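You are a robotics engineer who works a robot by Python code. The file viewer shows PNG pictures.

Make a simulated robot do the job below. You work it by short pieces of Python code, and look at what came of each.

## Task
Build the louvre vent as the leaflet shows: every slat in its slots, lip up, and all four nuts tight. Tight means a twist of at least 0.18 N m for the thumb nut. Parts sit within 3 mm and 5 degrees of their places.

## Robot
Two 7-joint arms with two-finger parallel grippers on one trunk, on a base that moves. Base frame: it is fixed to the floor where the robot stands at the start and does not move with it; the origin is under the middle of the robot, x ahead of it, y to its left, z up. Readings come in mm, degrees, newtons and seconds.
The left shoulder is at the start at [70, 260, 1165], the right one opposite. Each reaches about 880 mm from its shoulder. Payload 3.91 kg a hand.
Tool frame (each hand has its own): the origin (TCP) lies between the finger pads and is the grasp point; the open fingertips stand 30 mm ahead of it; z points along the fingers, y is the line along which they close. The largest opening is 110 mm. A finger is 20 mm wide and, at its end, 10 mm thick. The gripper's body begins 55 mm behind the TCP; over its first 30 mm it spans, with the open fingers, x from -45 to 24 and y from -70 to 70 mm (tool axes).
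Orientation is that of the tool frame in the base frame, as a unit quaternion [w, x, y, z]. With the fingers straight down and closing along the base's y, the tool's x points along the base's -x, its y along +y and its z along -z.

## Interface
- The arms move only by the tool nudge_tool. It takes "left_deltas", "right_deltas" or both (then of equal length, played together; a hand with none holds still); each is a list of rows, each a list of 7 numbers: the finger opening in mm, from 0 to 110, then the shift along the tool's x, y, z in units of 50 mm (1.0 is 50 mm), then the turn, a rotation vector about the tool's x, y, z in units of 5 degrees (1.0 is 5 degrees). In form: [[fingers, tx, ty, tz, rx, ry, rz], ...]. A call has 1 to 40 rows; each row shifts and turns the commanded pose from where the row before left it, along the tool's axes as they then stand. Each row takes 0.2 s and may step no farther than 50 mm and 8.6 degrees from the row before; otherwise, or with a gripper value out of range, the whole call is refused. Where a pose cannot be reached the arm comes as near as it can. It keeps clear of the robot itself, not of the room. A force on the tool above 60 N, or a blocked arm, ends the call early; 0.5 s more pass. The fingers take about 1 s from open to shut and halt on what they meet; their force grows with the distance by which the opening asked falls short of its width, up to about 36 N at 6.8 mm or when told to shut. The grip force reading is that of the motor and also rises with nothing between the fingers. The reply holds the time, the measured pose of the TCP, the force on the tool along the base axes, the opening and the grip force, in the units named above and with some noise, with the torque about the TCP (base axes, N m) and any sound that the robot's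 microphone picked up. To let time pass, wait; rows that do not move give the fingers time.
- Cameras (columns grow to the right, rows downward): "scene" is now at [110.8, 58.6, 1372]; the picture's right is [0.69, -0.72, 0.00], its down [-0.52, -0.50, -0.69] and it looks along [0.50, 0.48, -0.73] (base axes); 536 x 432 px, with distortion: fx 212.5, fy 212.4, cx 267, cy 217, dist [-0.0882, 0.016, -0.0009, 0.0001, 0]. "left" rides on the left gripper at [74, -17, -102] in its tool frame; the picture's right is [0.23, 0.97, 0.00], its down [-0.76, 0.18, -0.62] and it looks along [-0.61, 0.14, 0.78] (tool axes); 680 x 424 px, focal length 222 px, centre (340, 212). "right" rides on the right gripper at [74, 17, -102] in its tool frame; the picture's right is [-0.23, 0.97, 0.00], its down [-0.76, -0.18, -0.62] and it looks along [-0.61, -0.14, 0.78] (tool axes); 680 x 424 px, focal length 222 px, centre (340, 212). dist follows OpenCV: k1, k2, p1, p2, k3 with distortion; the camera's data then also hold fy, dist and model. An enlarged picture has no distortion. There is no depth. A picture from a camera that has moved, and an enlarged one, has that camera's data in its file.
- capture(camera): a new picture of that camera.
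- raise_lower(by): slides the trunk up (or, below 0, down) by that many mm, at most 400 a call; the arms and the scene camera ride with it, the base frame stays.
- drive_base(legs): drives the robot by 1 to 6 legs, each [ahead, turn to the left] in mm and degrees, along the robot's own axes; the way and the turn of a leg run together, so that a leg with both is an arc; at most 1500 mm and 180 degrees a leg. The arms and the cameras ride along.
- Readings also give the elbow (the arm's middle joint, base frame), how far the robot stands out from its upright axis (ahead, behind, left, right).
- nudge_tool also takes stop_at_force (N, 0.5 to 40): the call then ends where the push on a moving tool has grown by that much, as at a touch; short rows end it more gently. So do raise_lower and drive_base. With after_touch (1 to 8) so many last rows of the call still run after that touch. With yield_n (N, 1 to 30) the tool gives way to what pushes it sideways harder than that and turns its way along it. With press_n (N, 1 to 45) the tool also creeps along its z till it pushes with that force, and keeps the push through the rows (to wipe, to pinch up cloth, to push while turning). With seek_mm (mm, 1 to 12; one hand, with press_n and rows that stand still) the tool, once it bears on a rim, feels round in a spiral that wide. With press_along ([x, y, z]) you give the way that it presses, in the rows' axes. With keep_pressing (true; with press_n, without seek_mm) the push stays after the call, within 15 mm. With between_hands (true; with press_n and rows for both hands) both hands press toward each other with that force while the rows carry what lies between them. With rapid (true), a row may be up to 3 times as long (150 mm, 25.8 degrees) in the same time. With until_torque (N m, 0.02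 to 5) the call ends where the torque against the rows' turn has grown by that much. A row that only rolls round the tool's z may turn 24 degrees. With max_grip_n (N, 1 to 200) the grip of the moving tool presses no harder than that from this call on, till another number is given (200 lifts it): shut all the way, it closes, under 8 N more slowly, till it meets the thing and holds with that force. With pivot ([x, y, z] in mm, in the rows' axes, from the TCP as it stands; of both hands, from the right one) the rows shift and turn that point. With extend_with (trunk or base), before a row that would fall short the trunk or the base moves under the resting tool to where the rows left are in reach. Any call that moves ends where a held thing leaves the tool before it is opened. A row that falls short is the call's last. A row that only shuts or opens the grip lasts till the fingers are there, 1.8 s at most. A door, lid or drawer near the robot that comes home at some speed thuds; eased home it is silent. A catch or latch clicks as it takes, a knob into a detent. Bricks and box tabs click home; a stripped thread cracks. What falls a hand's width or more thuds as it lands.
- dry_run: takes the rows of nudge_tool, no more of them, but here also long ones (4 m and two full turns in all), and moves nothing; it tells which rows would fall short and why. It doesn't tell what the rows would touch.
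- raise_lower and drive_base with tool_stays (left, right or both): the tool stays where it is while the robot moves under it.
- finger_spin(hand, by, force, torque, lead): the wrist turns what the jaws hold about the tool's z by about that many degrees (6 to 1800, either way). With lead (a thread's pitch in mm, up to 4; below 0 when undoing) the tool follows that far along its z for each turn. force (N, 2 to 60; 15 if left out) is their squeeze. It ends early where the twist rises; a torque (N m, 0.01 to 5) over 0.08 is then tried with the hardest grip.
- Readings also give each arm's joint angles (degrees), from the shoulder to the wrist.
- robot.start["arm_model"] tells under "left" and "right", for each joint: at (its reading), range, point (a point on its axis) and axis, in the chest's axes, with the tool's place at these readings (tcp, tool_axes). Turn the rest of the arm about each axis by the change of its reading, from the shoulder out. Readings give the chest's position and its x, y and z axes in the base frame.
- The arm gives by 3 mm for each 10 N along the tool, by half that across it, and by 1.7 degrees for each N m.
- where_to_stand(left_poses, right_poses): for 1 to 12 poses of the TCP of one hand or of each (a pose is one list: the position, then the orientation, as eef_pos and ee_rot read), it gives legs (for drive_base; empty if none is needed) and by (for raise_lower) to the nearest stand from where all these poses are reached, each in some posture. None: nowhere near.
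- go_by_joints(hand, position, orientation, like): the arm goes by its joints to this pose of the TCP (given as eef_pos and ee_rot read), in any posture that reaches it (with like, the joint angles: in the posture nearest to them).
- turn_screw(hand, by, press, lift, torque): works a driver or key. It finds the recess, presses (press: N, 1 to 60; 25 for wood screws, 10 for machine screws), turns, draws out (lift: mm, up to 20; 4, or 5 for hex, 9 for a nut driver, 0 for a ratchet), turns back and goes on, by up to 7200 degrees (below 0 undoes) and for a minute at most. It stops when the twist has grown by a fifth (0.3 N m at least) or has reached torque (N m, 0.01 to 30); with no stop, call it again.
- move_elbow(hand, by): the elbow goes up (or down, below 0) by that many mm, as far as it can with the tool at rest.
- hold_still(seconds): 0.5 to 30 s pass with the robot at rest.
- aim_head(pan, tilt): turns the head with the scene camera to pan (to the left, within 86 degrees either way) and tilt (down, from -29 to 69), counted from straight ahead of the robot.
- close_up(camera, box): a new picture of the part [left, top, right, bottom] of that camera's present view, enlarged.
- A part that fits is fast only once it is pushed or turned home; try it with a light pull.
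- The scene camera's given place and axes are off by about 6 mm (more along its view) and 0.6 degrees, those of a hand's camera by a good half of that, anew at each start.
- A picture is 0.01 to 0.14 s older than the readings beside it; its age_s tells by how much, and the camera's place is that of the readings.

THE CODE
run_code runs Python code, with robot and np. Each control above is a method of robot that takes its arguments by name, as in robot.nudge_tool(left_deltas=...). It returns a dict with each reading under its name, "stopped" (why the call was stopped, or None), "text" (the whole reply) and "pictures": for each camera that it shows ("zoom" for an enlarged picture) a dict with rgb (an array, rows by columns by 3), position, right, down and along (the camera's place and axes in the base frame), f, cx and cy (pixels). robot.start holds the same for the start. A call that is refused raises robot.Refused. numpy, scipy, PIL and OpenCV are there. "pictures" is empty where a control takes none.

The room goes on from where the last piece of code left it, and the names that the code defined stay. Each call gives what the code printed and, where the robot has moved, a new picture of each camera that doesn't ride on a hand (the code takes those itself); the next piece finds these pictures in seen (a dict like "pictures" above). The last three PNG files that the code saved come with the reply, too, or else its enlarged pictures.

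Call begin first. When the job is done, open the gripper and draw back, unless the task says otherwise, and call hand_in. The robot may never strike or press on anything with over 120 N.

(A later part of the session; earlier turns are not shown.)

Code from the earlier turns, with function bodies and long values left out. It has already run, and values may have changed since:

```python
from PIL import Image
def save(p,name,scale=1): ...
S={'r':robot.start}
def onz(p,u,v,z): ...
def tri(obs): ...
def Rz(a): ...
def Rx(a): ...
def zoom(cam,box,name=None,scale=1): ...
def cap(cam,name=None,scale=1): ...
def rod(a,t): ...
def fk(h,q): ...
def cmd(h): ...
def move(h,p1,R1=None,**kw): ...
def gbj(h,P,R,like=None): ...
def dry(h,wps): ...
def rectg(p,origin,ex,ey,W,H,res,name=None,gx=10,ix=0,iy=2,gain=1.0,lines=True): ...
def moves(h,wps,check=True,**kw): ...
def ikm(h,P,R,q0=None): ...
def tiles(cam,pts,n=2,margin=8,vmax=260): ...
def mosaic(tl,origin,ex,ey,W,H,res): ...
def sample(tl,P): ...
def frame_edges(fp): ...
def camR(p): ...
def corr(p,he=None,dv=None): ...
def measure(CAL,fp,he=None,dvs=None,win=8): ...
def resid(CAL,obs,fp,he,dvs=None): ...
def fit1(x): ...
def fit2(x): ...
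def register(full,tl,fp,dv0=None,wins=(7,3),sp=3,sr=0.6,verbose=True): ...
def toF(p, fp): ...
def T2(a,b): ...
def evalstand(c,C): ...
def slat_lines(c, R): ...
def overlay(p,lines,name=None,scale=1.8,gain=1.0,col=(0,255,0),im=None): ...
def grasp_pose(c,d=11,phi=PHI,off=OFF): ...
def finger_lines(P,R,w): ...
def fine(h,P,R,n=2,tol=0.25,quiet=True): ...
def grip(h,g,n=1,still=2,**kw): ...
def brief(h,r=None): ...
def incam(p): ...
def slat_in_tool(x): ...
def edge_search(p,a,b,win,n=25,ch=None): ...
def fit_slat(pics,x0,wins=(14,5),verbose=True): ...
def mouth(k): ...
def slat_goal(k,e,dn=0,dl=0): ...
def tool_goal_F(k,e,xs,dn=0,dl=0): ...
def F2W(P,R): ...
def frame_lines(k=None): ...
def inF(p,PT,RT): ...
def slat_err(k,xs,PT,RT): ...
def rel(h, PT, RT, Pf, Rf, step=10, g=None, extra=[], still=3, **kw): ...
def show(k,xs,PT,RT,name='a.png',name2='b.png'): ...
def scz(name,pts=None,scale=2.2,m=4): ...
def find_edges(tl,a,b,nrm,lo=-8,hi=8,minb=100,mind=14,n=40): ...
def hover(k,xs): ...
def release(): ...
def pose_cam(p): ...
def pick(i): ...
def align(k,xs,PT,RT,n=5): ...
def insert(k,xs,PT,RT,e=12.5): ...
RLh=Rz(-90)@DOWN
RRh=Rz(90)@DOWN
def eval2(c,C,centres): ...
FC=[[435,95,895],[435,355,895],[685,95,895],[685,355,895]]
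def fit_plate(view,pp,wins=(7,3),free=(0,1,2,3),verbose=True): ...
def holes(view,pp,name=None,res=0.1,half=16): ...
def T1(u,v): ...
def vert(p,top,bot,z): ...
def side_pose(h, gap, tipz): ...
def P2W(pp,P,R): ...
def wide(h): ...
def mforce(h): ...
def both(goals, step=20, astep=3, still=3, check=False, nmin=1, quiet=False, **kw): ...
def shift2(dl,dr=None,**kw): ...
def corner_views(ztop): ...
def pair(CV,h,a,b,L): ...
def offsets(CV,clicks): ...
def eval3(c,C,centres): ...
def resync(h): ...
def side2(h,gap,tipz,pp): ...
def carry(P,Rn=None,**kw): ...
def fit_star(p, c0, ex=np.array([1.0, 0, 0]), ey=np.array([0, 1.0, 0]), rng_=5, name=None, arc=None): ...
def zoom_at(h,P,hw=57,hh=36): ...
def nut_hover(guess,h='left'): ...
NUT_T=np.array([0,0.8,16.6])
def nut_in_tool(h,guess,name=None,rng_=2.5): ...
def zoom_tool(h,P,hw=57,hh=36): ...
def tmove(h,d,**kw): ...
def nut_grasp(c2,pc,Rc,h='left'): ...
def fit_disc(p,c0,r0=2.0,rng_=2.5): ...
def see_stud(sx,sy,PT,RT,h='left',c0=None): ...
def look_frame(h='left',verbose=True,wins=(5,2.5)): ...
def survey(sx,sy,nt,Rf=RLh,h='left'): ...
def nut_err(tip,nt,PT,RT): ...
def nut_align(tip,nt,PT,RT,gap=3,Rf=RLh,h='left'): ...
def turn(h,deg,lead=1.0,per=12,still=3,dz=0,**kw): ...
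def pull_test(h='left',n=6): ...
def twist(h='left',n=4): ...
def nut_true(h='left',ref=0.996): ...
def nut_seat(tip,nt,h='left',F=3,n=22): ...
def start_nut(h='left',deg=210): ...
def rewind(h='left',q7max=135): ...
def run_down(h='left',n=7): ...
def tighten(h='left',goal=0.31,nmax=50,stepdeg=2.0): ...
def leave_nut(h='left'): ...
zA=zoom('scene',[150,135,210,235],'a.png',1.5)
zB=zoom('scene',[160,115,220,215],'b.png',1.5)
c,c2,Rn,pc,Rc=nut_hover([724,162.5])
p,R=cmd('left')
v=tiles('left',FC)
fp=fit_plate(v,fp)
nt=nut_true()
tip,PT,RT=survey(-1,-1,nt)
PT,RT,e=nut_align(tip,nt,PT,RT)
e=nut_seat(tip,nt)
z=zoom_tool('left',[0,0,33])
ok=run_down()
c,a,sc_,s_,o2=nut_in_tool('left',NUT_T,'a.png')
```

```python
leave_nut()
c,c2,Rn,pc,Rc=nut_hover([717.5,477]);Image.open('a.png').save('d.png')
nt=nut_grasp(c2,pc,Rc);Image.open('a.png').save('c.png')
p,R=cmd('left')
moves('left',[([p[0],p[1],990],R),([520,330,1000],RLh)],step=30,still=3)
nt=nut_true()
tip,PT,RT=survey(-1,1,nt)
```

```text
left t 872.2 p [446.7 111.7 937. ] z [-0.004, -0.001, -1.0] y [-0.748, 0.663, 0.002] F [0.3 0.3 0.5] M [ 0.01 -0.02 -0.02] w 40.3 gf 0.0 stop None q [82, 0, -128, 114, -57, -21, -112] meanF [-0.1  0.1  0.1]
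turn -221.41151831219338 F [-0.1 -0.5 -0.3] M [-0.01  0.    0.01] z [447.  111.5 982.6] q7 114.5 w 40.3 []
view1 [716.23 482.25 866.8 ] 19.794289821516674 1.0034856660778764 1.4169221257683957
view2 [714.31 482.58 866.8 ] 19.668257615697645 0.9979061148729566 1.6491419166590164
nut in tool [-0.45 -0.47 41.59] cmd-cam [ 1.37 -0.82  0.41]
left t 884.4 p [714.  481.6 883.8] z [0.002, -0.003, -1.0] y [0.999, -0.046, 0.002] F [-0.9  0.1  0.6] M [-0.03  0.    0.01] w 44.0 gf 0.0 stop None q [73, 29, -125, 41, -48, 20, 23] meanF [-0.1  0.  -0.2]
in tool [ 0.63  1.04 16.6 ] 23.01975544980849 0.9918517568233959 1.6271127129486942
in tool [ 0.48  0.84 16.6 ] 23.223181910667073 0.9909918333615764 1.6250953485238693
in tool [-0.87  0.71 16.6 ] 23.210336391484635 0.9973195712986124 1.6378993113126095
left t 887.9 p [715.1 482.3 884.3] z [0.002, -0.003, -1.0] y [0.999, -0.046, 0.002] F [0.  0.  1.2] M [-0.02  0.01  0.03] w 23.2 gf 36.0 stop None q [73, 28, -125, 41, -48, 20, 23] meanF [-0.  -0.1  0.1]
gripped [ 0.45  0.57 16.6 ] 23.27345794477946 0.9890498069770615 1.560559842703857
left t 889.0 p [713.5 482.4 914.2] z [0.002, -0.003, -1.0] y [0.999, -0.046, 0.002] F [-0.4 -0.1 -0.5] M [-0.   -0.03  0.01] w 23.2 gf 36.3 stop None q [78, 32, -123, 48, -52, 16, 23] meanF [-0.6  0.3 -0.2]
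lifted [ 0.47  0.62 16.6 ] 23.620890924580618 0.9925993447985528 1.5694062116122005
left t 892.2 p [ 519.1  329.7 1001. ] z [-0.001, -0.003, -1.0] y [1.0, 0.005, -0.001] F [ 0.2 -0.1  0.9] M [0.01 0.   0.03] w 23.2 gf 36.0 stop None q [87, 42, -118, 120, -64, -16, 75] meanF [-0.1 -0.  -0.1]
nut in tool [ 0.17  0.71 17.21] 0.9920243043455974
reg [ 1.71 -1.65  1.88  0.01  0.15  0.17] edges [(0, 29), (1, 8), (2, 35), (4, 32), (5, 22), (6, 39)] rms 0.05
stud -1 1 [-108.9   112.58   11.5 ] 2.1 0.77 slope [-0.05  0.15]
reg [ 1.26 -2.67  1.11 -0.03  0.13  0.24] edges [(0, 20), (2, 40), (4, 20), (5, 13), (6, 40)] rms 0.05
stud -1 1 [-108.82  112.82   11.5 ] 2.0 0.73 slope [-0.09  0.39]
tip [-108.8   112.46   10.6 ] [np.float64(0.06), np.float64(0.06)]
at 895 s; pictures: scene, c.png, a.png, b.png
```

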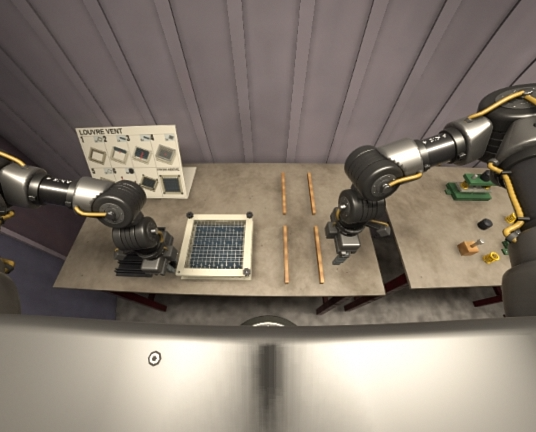

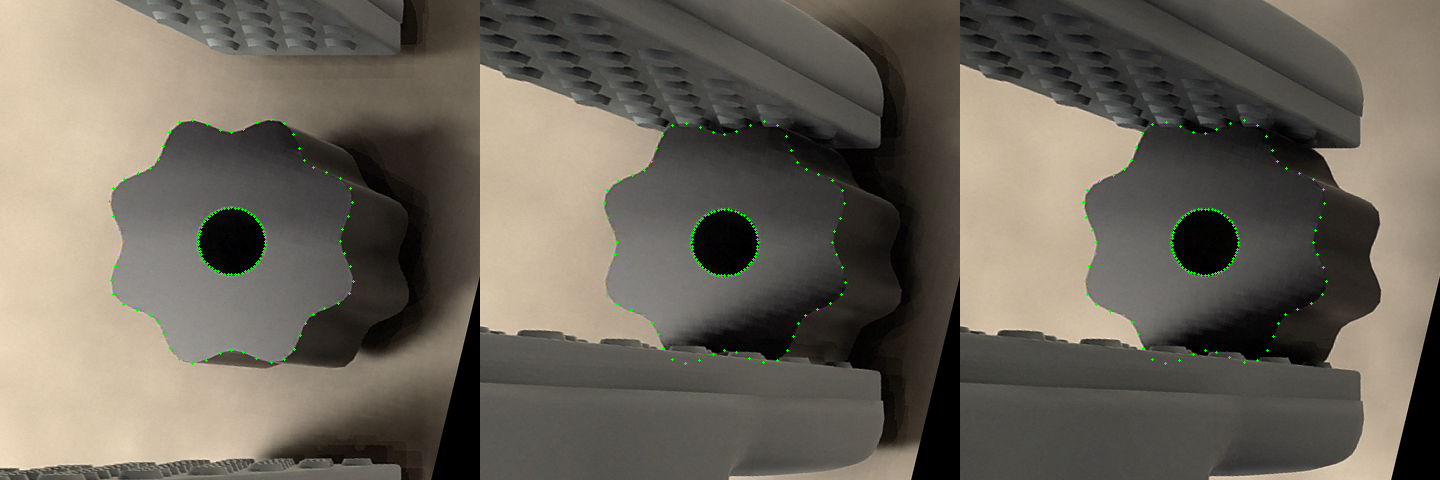

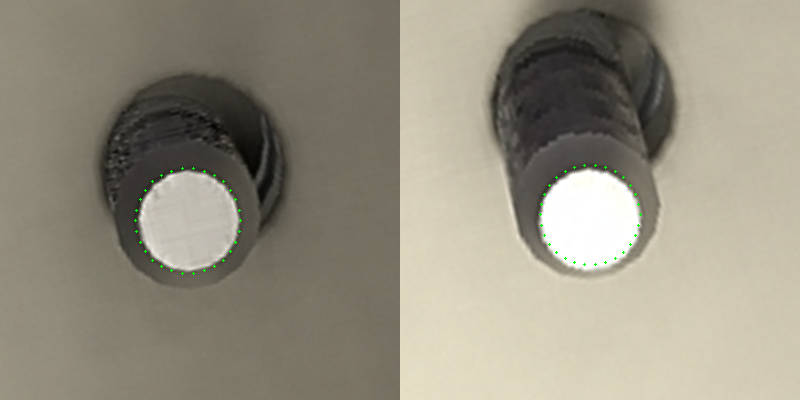

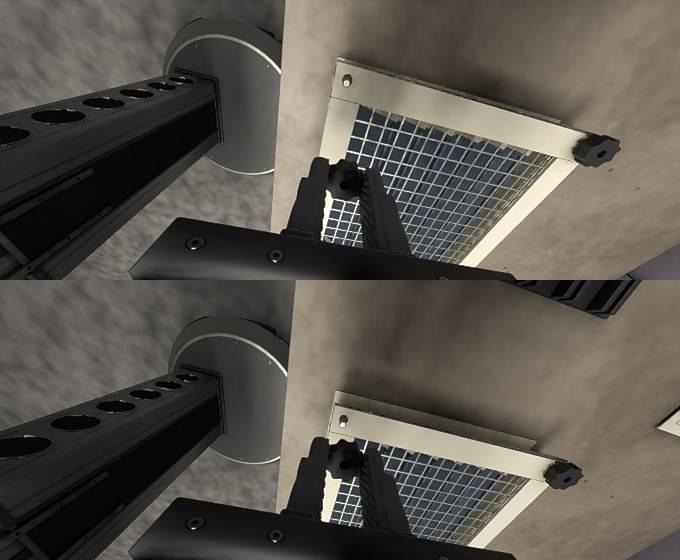

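```python
tip=np.array([-108.85,112.6,11.4])
PT,RT,e=nut_align(tip,nt,PT,RT)
e=nut_seat(tip,nt)
assert -10<e[2]<-6
start_nut(deg=min(240,S['r']['left_joint angles'][6]+150))
z=zoom_tool('left',[0,0,33]);save(z,'a.png',1)
```

```text
left t 896.4 p [445.1 340.1 953. ] z [0.003, -0.001, -1.0] y [1.0, -0.014, 0.003] F [-0.1 -0.3  0. ] M [-0.03  0.01  0.04] w 23.2 gf 36.5 stop None q [78, 46, -121, 127, -61, -29, 75] meanF [-0.1 -0.  -0.2]
reg [ 1.86 -2.52  0.89 -0.04  0.14  0.19] edges [(0, 10), (2, 37), (4, 10), (5, 10), (6, 35)] rms 0.05
nut bottom - tip [-0.78  0.75  5.41] tilt [-0.2 -0.1]
left t 897.1 p [447.9 340.7 949.7] z [0.003, -0.001, -1.0] y [1.0, -0.014, 0.003] F [-0.1  0.5 -0.6] M [ 0.02  0.01 -0.01] w 23.2 gf 36.2 stop None q [78, 46, -121, 126, -61, -29, 75] meanF [-0.  -0.4 -0.3]
reg [ 2.03 -2.06  1.49 -0.06  0.08  0.08] edges [(0, 10), (2, 37), (4, 11), (5, 9), (6, 35)] rms 0.06
nut bottom - tip [0.26 0.12 3.12] tilt [-0.2  -0.13]
0 [ 0.2 -0.1 -0.4]; 1 [ 0.4 -0.1 -0.2]; 2 [-0.  -0.1 -0.2]; 3 [-0.1  0.4 -0.3]; 4 [ 0.2 -0.  -0.2]; 5 [-0.  -0.1 -0.3]; 6 [-0.5 -0.2 -0. ]; 7 [-0.9 -0.5  0.1]; 8 [-0.7 -0.6  0.1]; 9 [-0.5 -0.2 -0.2]; 10 [-0.9 -0.  -0.1]; 11 [ 0.4 -0.2 -0. ]; 12 [ 0.4 -1.8 -0. ]; 13 [-0.1 -1.2 -0.2]; 14 [ 0.2 -0.9 -0.5]; 15 [ 0.2 -0.1  3.5]; 
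reg [ 2.76 -1.33  0.58 -0.03  0.08  0.26] edges [(0, 7), (2, 36), (4, 7), (5, 10), (6, 34)] rms 0.05
nut bottom - tip [ 0.16 -0.27 -7.15] tilt [-0.18 -0.15]
turn 74.36666666666666 F [0.3 0.6 4.1] M [ 0.02 -0.03  0.03] z [448.1 338.2 939.8] q7 -0.8 w 23.2 []
turn 74.36666666666666 F [0.5 0.5 4.6] M [0.02 0.   0.  ] z [448.2 338.3 939.6] q7 -75.5 w 23.2 []
turn 74.36666666666666 F [ 1.4 -0.1  0.5] M [-0.01 -0.05  0.04] z [447.6 340.5 938.6] q7 -150.2 w 23.2 []
pull 0.7 [ 2.7 -0.1  0.6]; pull 1.4 [ 0.8 -0.9 -2.5];
at 922 s; pictures: scene, a.png
```

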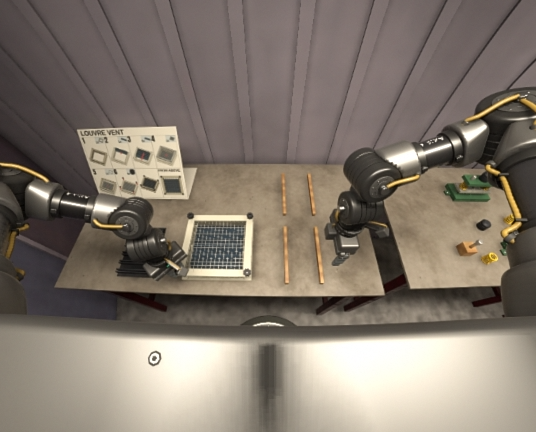

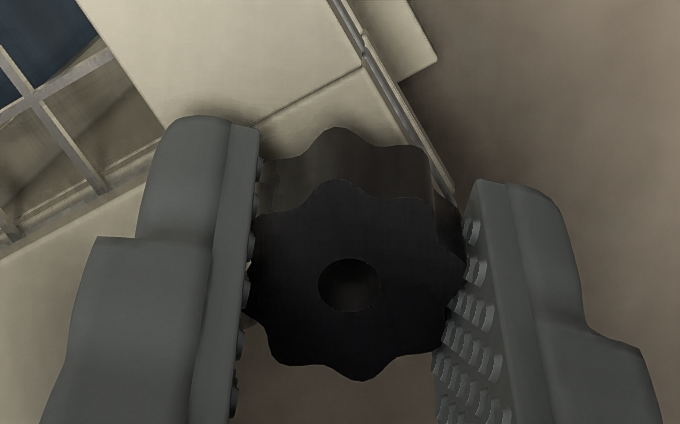

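```python
ok=run_down();print(ok)
if ok:
    if S['r']['left_joint angles'][6]<-70: resync('left');rewind()
    m=tighten();print(m)
c,a,sc_,s_,o2=nut_in_tool('left',NUT_T,'a.png');print(c,a,sc_,s_)
```

```text
turn -270 F [-0.5 -0.1 -0.3] M [ 0.03 -0.01  0.02] z [447.9 340.6 938.2] q7 119.1 w 36.4 []
  nut [ 0.21  0.28 16.42] 23.9 1.46
  grip 24.0 [ 0.1 -0.2 -0.1]
turn 268.0 F [0.4 0.1 0.7] M [ 0.02  0.16 -0.06] z [447.3 340.  938.2] q7 -149.1 w 24.1 []
turn -270 F [-0.2 -0.1 -0.1] M [ 0.01 -0.03  0.01] z [447.1 340.1 938.8] q7 119.8 w 36.1 []
  nut [ 0.18  1.07 17.74] 22.8 1.42
  grip 23.3 [0.1 0.1 0.1]
turn 269.0 F [ 2.7 -1.   0.2] M [ 0.   -0.04  0.04] z [447.7 339.1 937.9] q7 -148.8 w 23.3 []
turn -270 F [ 0.7 -0.5 -0. ] M [ 0.01 -0.02  0.  ] z [446.6 339.9 938.2] q7 121.1 w 36.2 []
  nut [-0.38  0.39 17.24] 23.8 1.5
  grip 23.8 [0.1 1.5 0.4]
turn 269.6 F [ 0.7 -3.2 -0.2] M [0.08 0.23 0.02] z [445.8 339.2 936.2] q7 -149.8 w 23.8 []
turn -270 F [-0.1 -0.1  0.1] M [-0.03  0.    0.01] z [447.6 339.6 937.1] q7 119.4 w 35.8 []
  nut [-0.31  0.85 17.45] 22.0 1.45
  grip 23.3 [ 0.   0.2 -0.1]
turn 269.9 F [ 0.8 -2.4  0.2] M [ 0.04 -0.05 -0.01] z [445.8 338.9 937.7] q7 -148.8 w 23.3 []
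turn -270 F [-0.2  0.   0.3] M [-0.01  0.02 -0.02] z [448.  339.5 938.5] q7 120.3 w 36.2 []
  nut [-0.12  0.33 18.24] 23.5 1.41
  grip 23.9 [0.7 1.  0.4]
left t 986.9 p [448.8 339.6 937.1] z [-0.001, -0.002, -1.0] y [-0.073, -0.997, 0.002] F [ 2.2 -0.4  0.9] M [ 0.    0.   -0.11] w 23.9 gf 36.4 stop stopped in row 19 (left hand): the torque grew by the amount asked; the commanded pose is now the measured one q [73, 46, -117, 124, -62, -30, -21] 
   > stopped in row 19 (left hand): the torque grew by the amount asked; the commanded pose is now the measured one
turn 269.5 F [ 2.2 -0.4  0.9] M [ 0.    0.   -0.11] z [448.8 339.6 937.1] q7 -21.2 w 23.9 []
True
92.0 [0.06, 0.09, 0.12, 0.13, 0.14, 0.12, 0.17, 0.15, 0.12, 0.17, 0.17, 0.22, 0.2, 0.22, 0.19, 0.12, 0.15, 0.26, 0.19, 0.21, 0.19, 0.18, 0.24, 0.27, 0.24, 0.26, 0.18, 0.14, 0.12, 0.2, 0.27, 0.26, 0.16, 0.22, 0.3, 0.25, 0.29, 0.27, 0.26, 0.29, 0.29, 0.24, 0.34, 0.27, 0.36, 0.34]
left t 1019.3 p [447.9 339.3 936.5] z [0.003, -0.001, -1.0] y [-0.996, 0.089, -0.003] F [0.  0.  0.5] M [0.03 0.01 0.34] w 23.1 gf 36.2 stop None q [75, 45, -120, 124, -60, -31, -112] meanF [-0.6 -0.2  0.4]
0.3275
[ 0.69  0.36 16.6 ] 9.176601390585724 0.9787360040700481 1.2698401965239987
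at 1019 s; pictures: scene, a.png
```

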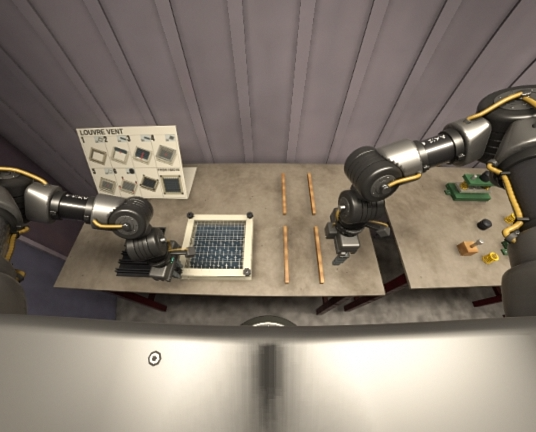

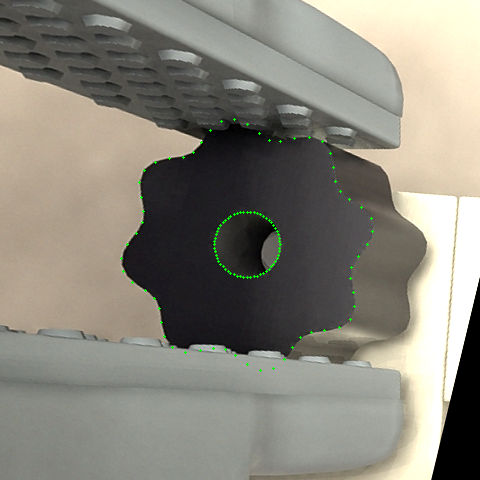

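```python
def recheck(sx,sy,h='left'):
    g=F2W(np.array([sx*108.4,sy*113.4,16.5]),np.eye(3))[0];p,R=cmd(h)
    moves(h,[([p[0],p[1],max(p[2],985)],None),(g+[0,0,66],RLh)],g=44,still=3,quiet=True,step=30)
    z=zoom_at(h,g);c,a,sc_,s_,o1=fit_star(corr(z),g,rng_=6);resync(h);print('view',c,round(a,1),round(sc_,3),round(s_,2))
    assert s_>1.2
    yaw=(a+45)%45-22.5;R=Rz(yaw)@RLh
    move(h,c+[0,0,40],R,still=3,quiet=True,step=15)
    z=zoom_at(h,c);c2,a2,sc2,s2_,o2=fit_star(corr(z),c,rng_=3);assert s2_>1.2
    pc,Rc=pose_cam(z);cam=corr(z)['position'];c2=cam+(c2-cam)*0.996/sc2
    r=tmove(h,Rc.T@(c2-pc)-np.array([-0.2,0.8,17.0]),step=6,stop_at_force=3,still=3,quiet=True)
    if r['stopped']: raise RuntimeError('touch')
    c,a,sc_,s_,o=nut_in_tool(h,NUT_T,rng_=3);cam=incam({'cam':h})['position'];t=cam+(c-cam)*0.996/sc_;print('  nut',t,round(a,1),round(s_,2))
    p,R=cmd(h);move(h,p+R@np.clip([0.7*(t[0]+0.2),0.7*(t[1]-0.8),0],-1.5,1.5),R@Rz(a-22.5),still=1,quiet=True,check=False)
    grip(h,0,still=2)
    a0=nut_in_tool(h,NUT_T)[1]
    m=tighten(goal=0.29,nmax=14,stepdeg=1.0)
    print('twist',sx,sy,round(m,3),'slip',round(nut_in_tool(h,NUT_T)[1]-a0,1))
    leave_nut()
leave_nut()
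recheck(1,-1)
recheck(1,1)
scz('b.png');
```

```text
left t 1020.2 p [447.  340.2 938.1] z [0.002, 0.001, -1.0] y [-0.995, 0.098, -0.002] F [0.4 1.  0.1] M [-0.01 -0.05  0.01] w 40.2 gf 0.0 stop None q [75, 45, -120, 124, -60, -30, -112] meanF [-0.5 -0.4 -0. ]
turn -185.59100456541756 F [ 0.3 -0.  -0.3] M [-0.   -0.01  0.03] z [447.5 339.9 981.5] q7 80.5 w 40.2 []
view [665.24 111.42 919.95] 41.1 0.991 1.63
  nut [-0.03  0.56 17.23] 22.4 1.42
left t 1032.1 p [664.3 110.7 936.3] z [-0.003, 0.003, -1.0] y [0.948, 0.318, -0.002] F [-0.3  0.4  1.4] M [0.02 0.06 0.02] w 23.3 gf 35.9 stop None q [77, 3, -111, 65, -65, -3, 83] meanF [0.2 0.2 0.5]
4.0 [0.28, 0.29, 0.35, 0.33]
left t 1034.9 p [664.3 110.7 936.3] z [-0.001, 0.002, -1.0] y [0.966, 0.26, -0.001] F [ 1.3 -0.7  0.2] M [-0.04  0.01  0.33] w 23.3 gf 36.1 stop None q [78, 3, -112, 66, -65, -2, 80] meanF [2.8 0.  0.4]
twist 1 -1 0.312 slip -0.2
left t 1035.9 p [663.4 110.6 936. ] z [-0.004, 0.002, -1.0] y [0.968, 0.251, -0.004] F [-0.8  0.7  0.3] M [ 0.   -0.01  0.01] w 40.4 gf 0.1 stop None q [78, 3, -112, 66, -65, -2, 80] meanF [1.1 0.2 0.3]
turn 14.504949213520035 F [-0.2 -0.1  0.3] M [-0.03 -0.01 -0.02] z [663.1 111.8 980.3] q7 70.3 w 40.4 []
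view [666.31 339.1  919.95] 32.1 0.994 1.63
  nut [ 0.3   0.29 15.61] 22.4 1.61
left t 1045.1 p [666.5 340.3 934.4] z [-0.008, 0.001, -1.0] y [0.985, 0.174, -0.008] F [0.9 0.2 0.3] M [0.   0.12 0.04] w 23.8 gf 35.8 stop None q [80, 31, -116, 78, -58, -2, 59] meanF [-0.1 -0.2  0.3]
4.0 [0.24, 0.29, 0.31, 0.32]
left t 1047.9 p [666.3 340.3 934.3] z [-0.002, 0.003, -1.0] y [0.994, 0.11, -0.002] F [-0.7 -0.6  0.8] M [-0.03  0.01  0.32] w 23.8 gf 35.6 stop None q [81, 30, -117, 78, -58, -2, 56] meanF [-0.8 -0.2 -0.4]
twist 1 1 0.29 slip -0.2
left t 1048.9 p [666.7 340.3 935.2] z [-0.004, 0.002, -1.0] y [0.995, 0.101, -0.004] F [ 0.7 -0.3 -0.1] M [0.03 0.02 0.01] w 39.8 gf 0.0 stop None q [81, 30, -117, 78, -58, -1, 55] meanF [-0.4 -0.4 -0.8]
turn 5.822745404547845 F [-0.1  1.3  1. ] M [-0.01 -0.02  0.02] z [667.5 339.  980.3] q7 52.2 w 39.8 []
at 1051 s; pictures: scene, b.png
```

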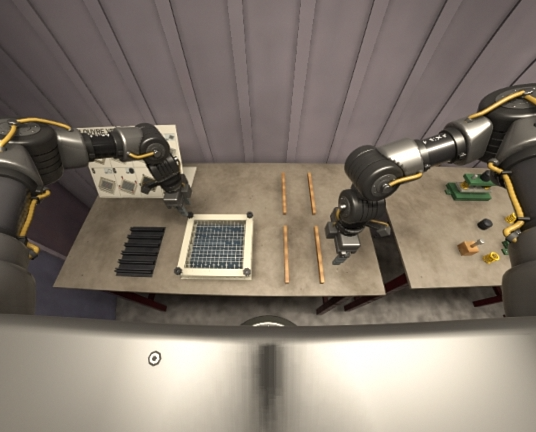

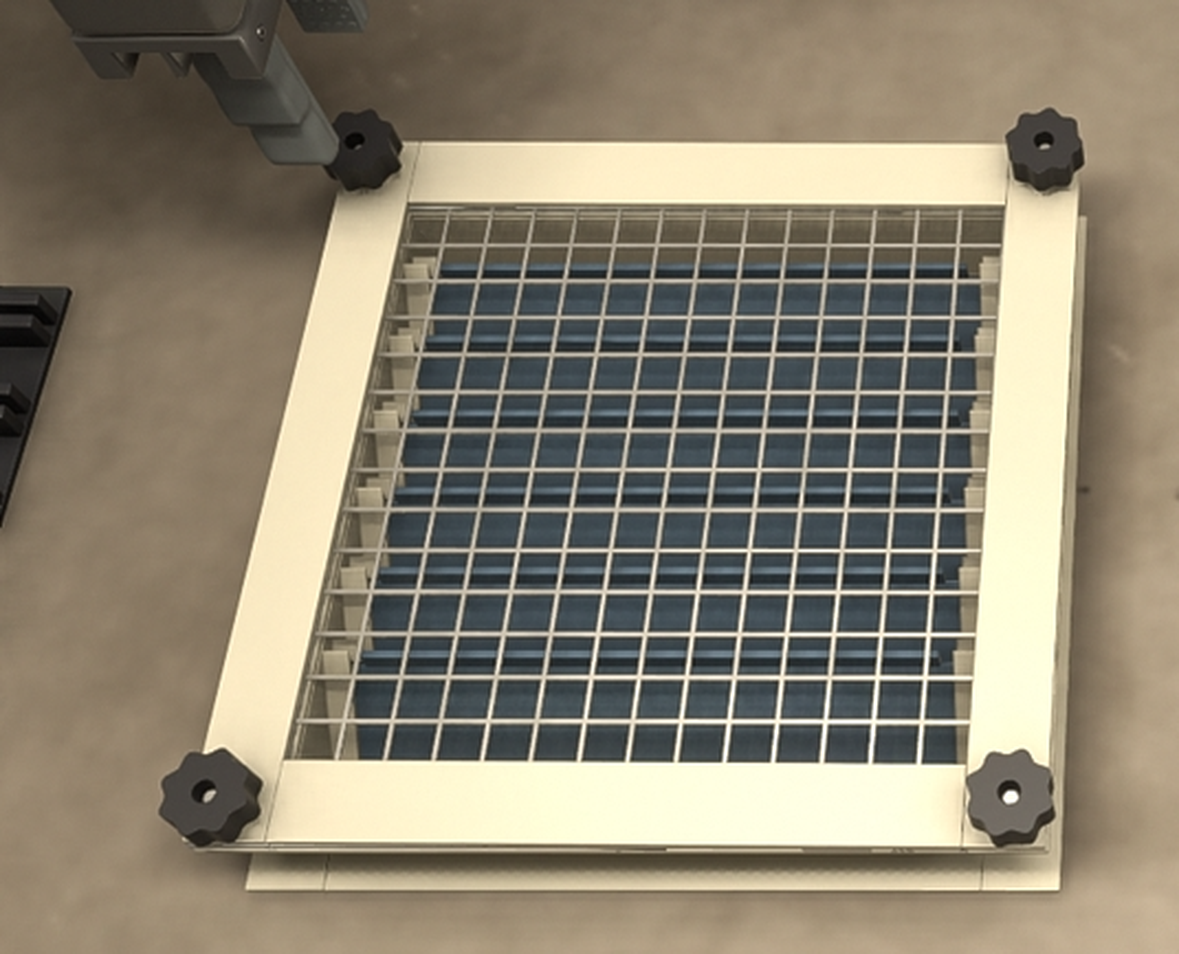

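```python
recheck(-1,-1)
recheck(-1,1)
r=moves('left',[([500,420,1010],RLh),([555,450,945],Rx(-40)@RLh)],g=110,still=3,step=25)
v=cap('left','c.png',1.3)
ims=[]
for sx in (-1,1):
    z=zoom_at('left',F2W(np.array([sx*108.4,118,2]),np.eye(3))[0]);ims.append(np.rot90(np.clip(np.asarray(z['rgb'])*1.4,0,255),2))
Image.fromarray(np.hstack(ims[::-1]).astype(np.uint8)).save('a.png')
```

```text
view [447.96 111.25 919.95] 27.9 0.988 1.6
  nut [ 0.86  0.54 16.34] 22.1 1.36
left t 1059.1 p [445.7 112.5 934.7] z [-0.004, -0.001, -1.0] y [0.995, 0.098, -0.004] F [ 1.6  0.3 -0.1] M [ 0.05 -0.06  0.02] w 23.2 gf 35.8 stop None q [76, 4, -119, 113, -67, -24, 113] meanF [ 0.9  0.1 -0.1]
4.0 [0.34, 0.31, 0.31, 0.29]
left t 1061.9 p [445.8 112.5 934.7] z [-0.003, 0.001, -1.0] y [0.999, 0.035, -0.003] F [2.  0.4 0.9] M [-0.02 -0.02  0.29] w 23.2 gf 36.0 stop None q [76, 4, -119, 113, -67, -24, 110] meanF [ 2.3 -0.3 -0.3]
twist -1 -1 0.312 slip -0.2
left t 1063.1 p [445.  113.1 937.4] z [-0.003, -0.009, -1.0] y [1.0, 0.026, -0.004] F [0.2 0.6 0.8] M [ 0.01  0.02 -0.03] w 40.5 gf 0.1 stop None q [76, 5, -119, 113, -67, -24, 109] meanF [ 0.4 -0.1 -0.3]
turn 1.5686346432318032 F [ 0.4 -0.2 -0.2] M [-0.02  0.02 -0.02] z [446.5 111.5 981.1] q7 114.3 w 40.5 []
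view [448.03 339.9  919.95] 31.1 0.996 1.74
  nut [ 0.27  2.11 16.21] 22.5 1.57
left t 1071.9 p [447.3 339.2 935.8] z [0.004, 0.001, -1.0] y [0.989, 0.145, 0.004] F [-1.3 -0.4  0.4] M [ 0.02  0.04 -0.05] w 23.9 gf 35.9 stop None q [77, 44, -124, 124, -57, -31, 82] meanF [-0.6 -0.4  0.1]
14.0 [0.14, 0.2, 0.18, 0.14, 0.25, 0.17, 0.18, 0.17, 0.11, 0.12, 0.08, 0.17, 0.21, 0.2]
left t 1082.1 p [447.8 340.3 936. ] z [-0.002, -0.001, -1.0] y [0.996, -0.084, -0.002] F [-1.7 -1.9 -1.2] M [ 0.03 -0.06  0.2 ] w 23.3 gf 35.7 stop None q [77, 44, -124, 124, -57, -30, 68] meanF [-0.5 -1.1 -0.2]
twist -1 1 0.165 slip -11.1
left t 1084.1 p [447.9 340.4 935.6] z [0.003, -0.001, -1.0] y [0.995, -0.098, 0.003] F [-0.3 -0.1 -0.8] M [-0.01 -0.    0.02] w 40.2 gf 0.1 stop None q [77, 44, -124, 124, -57, -30, 68] meanF [-0.3 -0.2 -0.8]
turn -5.468964452607366 F [-0.1  0.   0.4] M [-0.01  0.   -0.01] z [446.9 341.1 980.5] q7 81.1 w 40.2 []
left t 1088.7 p [554.8 448.2 946.2] z [-0.003, -0.64, -0.768] y [1.0, -0.003, -0.001] F [-0.2  0.3  0.3] M [ 0.02 -0.02  0.01] w 110.2 gf 0.1 stop None q [74, 63, -118, 85, -30, 33, 27] meanF [ 0.3 -0.2  0. ]
at 1089 s; pictures: scene, c.png, a.png
```

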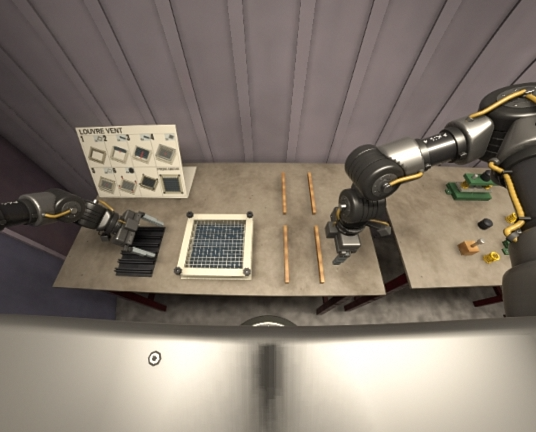

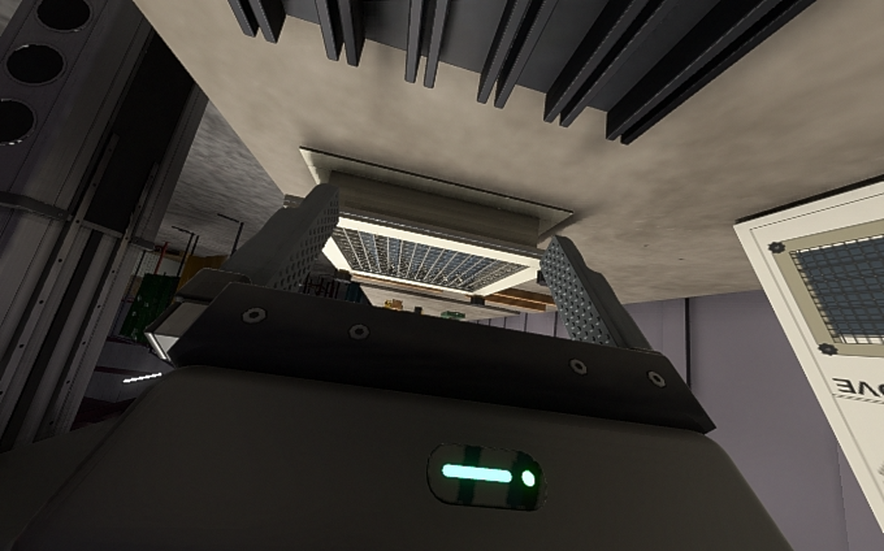

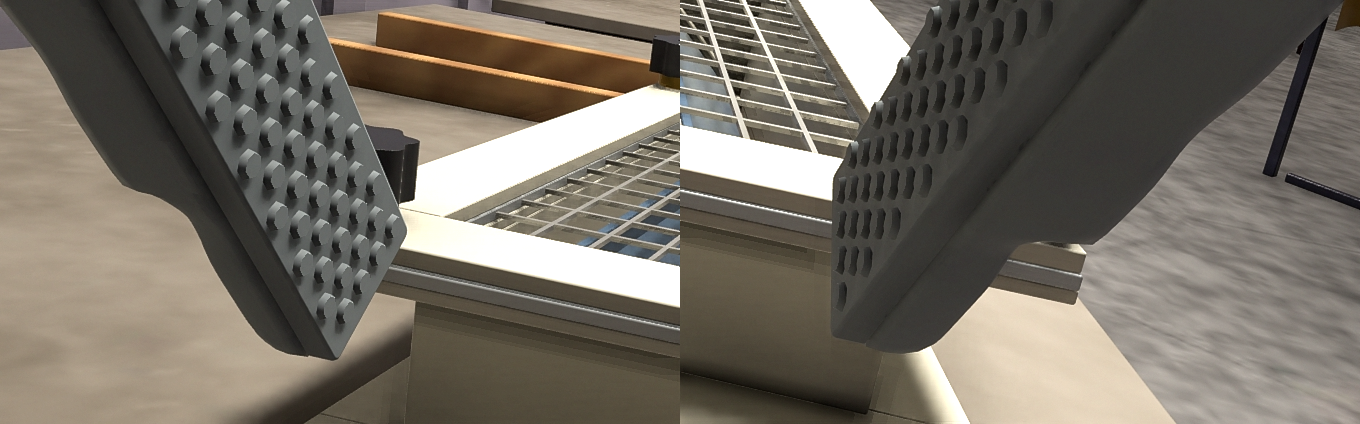

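```python
r=moves('left',[([520,440,1010],Rx(-15)@RLh),([470,370,1000],RLh)],g=44,still=1,step=25,quiet=True)
def regrip(sx,sy,base_yaw=0,zt=16.0,h='left'):
    g=F2W(np.array([sx*108.4,sy*113.4,16.5]),np.eye(3))[0];p,R=cmd(h)
    moves(h,[([p[0],p[1],max(p[2],985)],None),(g+[0,0,66],Rz(base_yaw)@RLh)],g=44,still=3,quiet=True,step=30)
    z=zoom_at(h,g);c,a,sc_,s_,o1=fit_star(corr(z),g,rng_=6);resync(h);print('view',c,round(a,1),round(sc_,3),round(s_,2))
    assert s_>1.2
    yaw=(a+45)%45-22.5+base_yaw;R=Rz(yaw)@RLh
    move(h,c+[0,0,40],R,still=3,quiet=True,step=15)
    z=zoom_at(h,c);c2,a2,sc2,s2_,o2=fit_star(corr(z),c,rng_=3);assert s2_>1.2
    pc,Rc=pose_cam(z);cam=corr(z)['position'];c2=cam+(c2-cam)*0.996/sc2
    r=tmove(h,Rc.T@(c2-pc)-np.array([-0.2,0.8,zt]),step=6,stop_at_force=3,still=3,quiet=True)
    if r['stopped']: raise RuntimeError('touch')
    for it in range(2):
        c,a,sc_,s_,o=nut_in_tool(h,NUT_T,rng_=3);cam=incam({'cam':h})['position'];t=cam+(c-cam)*0.996/sc_;print('  nut',t,round(a,1),round(s_,2))
        p,R=cmd(h);move(h,p+R@np.clip([0.6*(t[0]+0.2),0.6*(t[1]-0.8),0],-1.5,1.5),R@Rz(0.7*(a-22.5)),still=1,quiet=True,check=False)
    grip(h,0,still=2)
regrip(-1,1,base_yaw=-45)
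a0=nut_in_tool('left',NUT_T)[1]
m=tighten(goal=0.28,nmax=8,stepdeg=1.0)
c,a,sc_,s_,o2=nut_in_tool('left',NUT_T,'a.png');print('twist',m,'slip',a-a0)
```

```text
view [448.72 338.58 919.95] 29.0 0.994 1.71
  nut [-0.11  1.24 17.15] 22.7 1.72
  nut [-0.18  1.23 17.23] 22.8 1.71
left t 1098.4 p [448.3 340.5 934.9] z [0.002, 0.0, -1.0] y [0.778, -0.629, 0.001] F [-0.3  0.3  1. ] M [-0.03 -0.01  0.  ] w 23.5 gf 36.2 stop None q [79, 44, -124, 126, -58, -30, 37] meanF [-0.2 -0.3 -0. ]
6.0 [0.08, 0.14, 0.27, 0.18, 0.35, 0.36]
left t 1102.6 p [448.7 340.7 934.9] z [0.002, 0.0, -1.0] y [0.719, -0.695, 0.001] F [0.1 0.3 0.5] M [-0.08  0.02  0.36] w 23.1 gf 35.7 stop None q [79, 44, -124, 126, -58, -29, 31] meanF [-0.1 -0.   0.4]
twist 0.29000000000000004 slip -4.051813545328947
at 1103 s; pictures: scene, a.png
```

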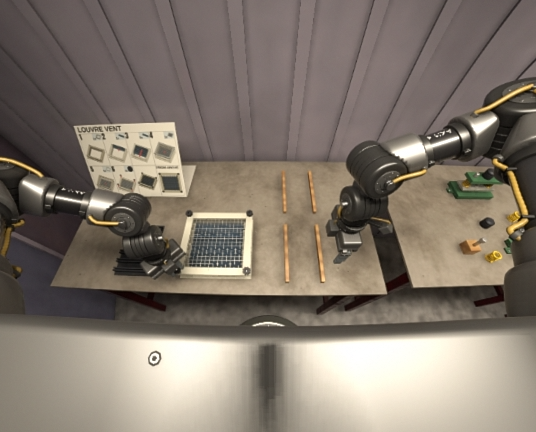

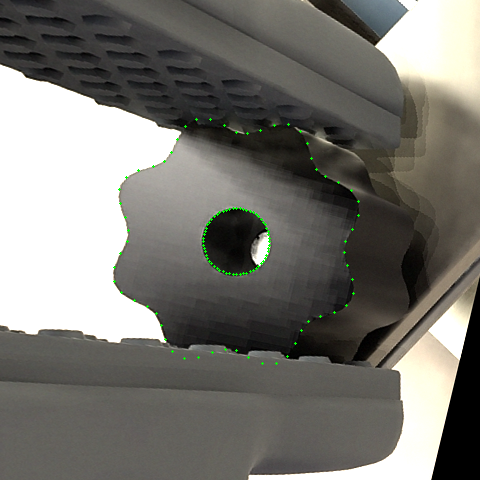

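```python
leave_nut()
r=moves('left',[([560,270,1050],RLh)],g=110,still=3,step=25)
PT,RT,full,tl=look_frame()
z=zoom('left',[200,0,520,240])
L=[(a-[0,0,6.5],b-[0,0,6.5]) for k in range(6) for a,b in slat_lines(*slat_goal(k,49.5,dn=-1,dl=0))[14:16]]
overlay(inF(z,PT,RT),L,'a.png',scale=1.9,gain=1.2)
r=moves('left',[([470,480,1100],RLh)],g=110,still=1,step=25)
r=moves('right',[([480,-260,1100],RRh)],g=110,still=2,step=25)
scz('b.png');
zoom('scene',[60,110,400,310],'c.png',2);
```

```text
left t 1103.6 p [447.3 341.7 936.9] z [0.0, -0.002, -1.0] y [0.713, -0.701, 0.002] F [-0.2 -0.6  0.1] M [ 0.    0.05 -0.02] w 40.1 gf 0.1 stop None q [79, 44, -124, 126, -58, -30, 31] meanF [ 0.1 -0.1  0.2]
turn -44.46758488368574 F [0.5 0.4 0.1] M [-0.02  0.01 -0.01] z [446.8 340.3 981.5] q7 81.9 w 40.1 []
left t 1108.0 p [ 559.5  269.3 1050. ] z [0.002, -0.003, -1.0] y [1.0, -0.009, 0.002] F [-0.2  1.1  0.7] M [0.02 0.01 0.02] w 109.9 gf 0.1 stop None q [98, 32, -116, 119, -68, -4, 84] meanF [ 0.3 -0.1 -0. ]
reg [ 0.03 -0.82 -0.06  0.03  0.07  0.26] edges [(0, 39), (1, 23), (2, 25), (3, 32), (4, 40), (5, 27), (6, 37), (7, 36)] rms 0.07
left t 1110.6 p [ 471.5  479.3 1099.7] z [0.003, -0.005, -1.0] y [1.0, -0.009, 0.003] F [-0.4  0.1  0.6] M [-0.01 -0.02 -0.04] w 109.9 gf 0.0 stop None q [109, 72, -120, 130, -77, -3, 56] 
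right t 1112.5 p [ 479.8 -258.4 1101.3] z [0.004, 0.005, -1.0] y [-1.0, -0.0, -0.004] F [ 0.2 -0.3 -0.2] M [-0.01  0.   -0.01] w 110.1 gf 0.1 stop None q [102, 48, -116, 137, -72, -8, 86] meanF [-0.1 -0.8  0.1]
at 1113 s; pictures: scene, a.png, b.png, c.png
```

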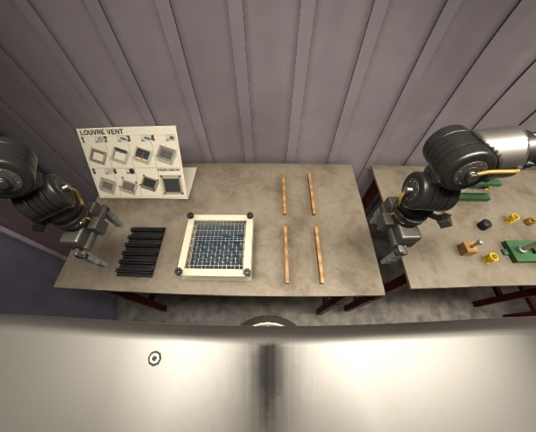

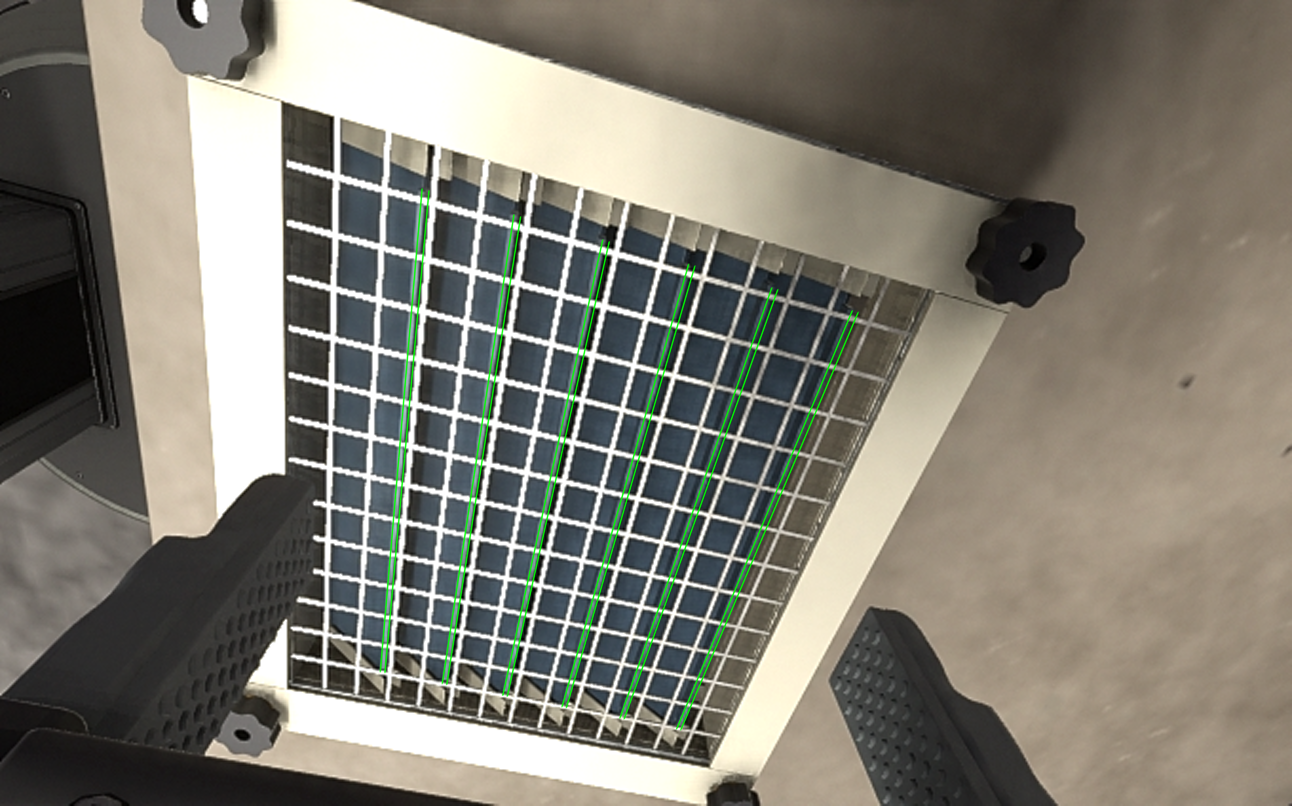

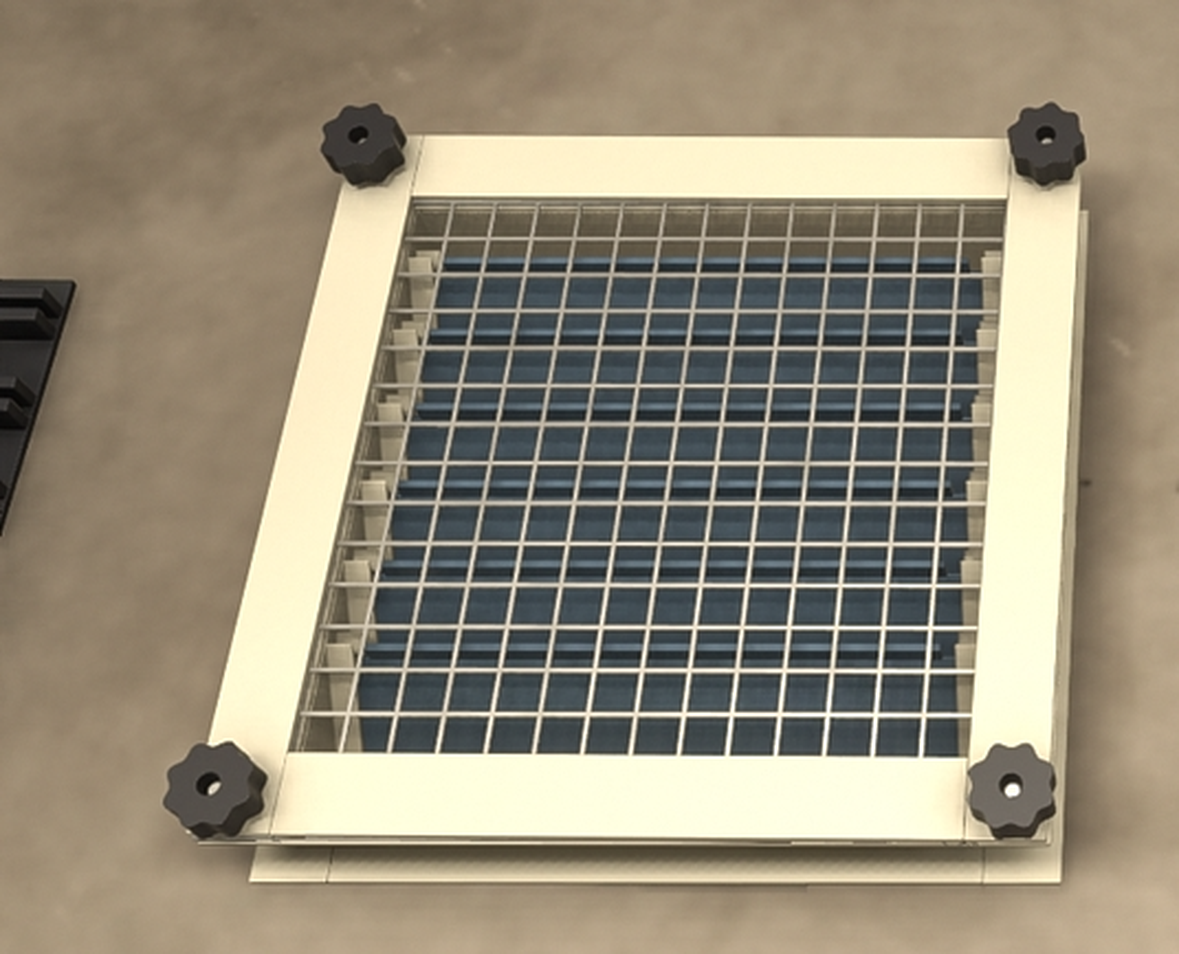

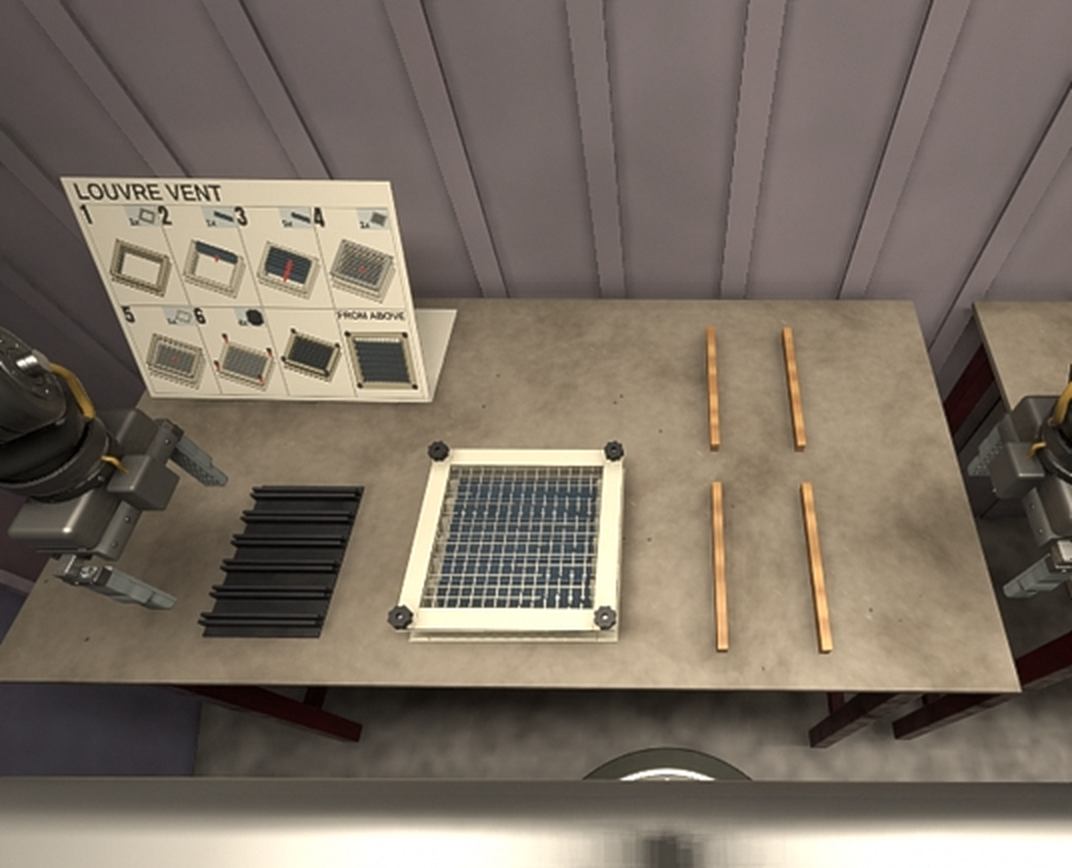

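Request:
hand_in()

```text
Handed in.
```

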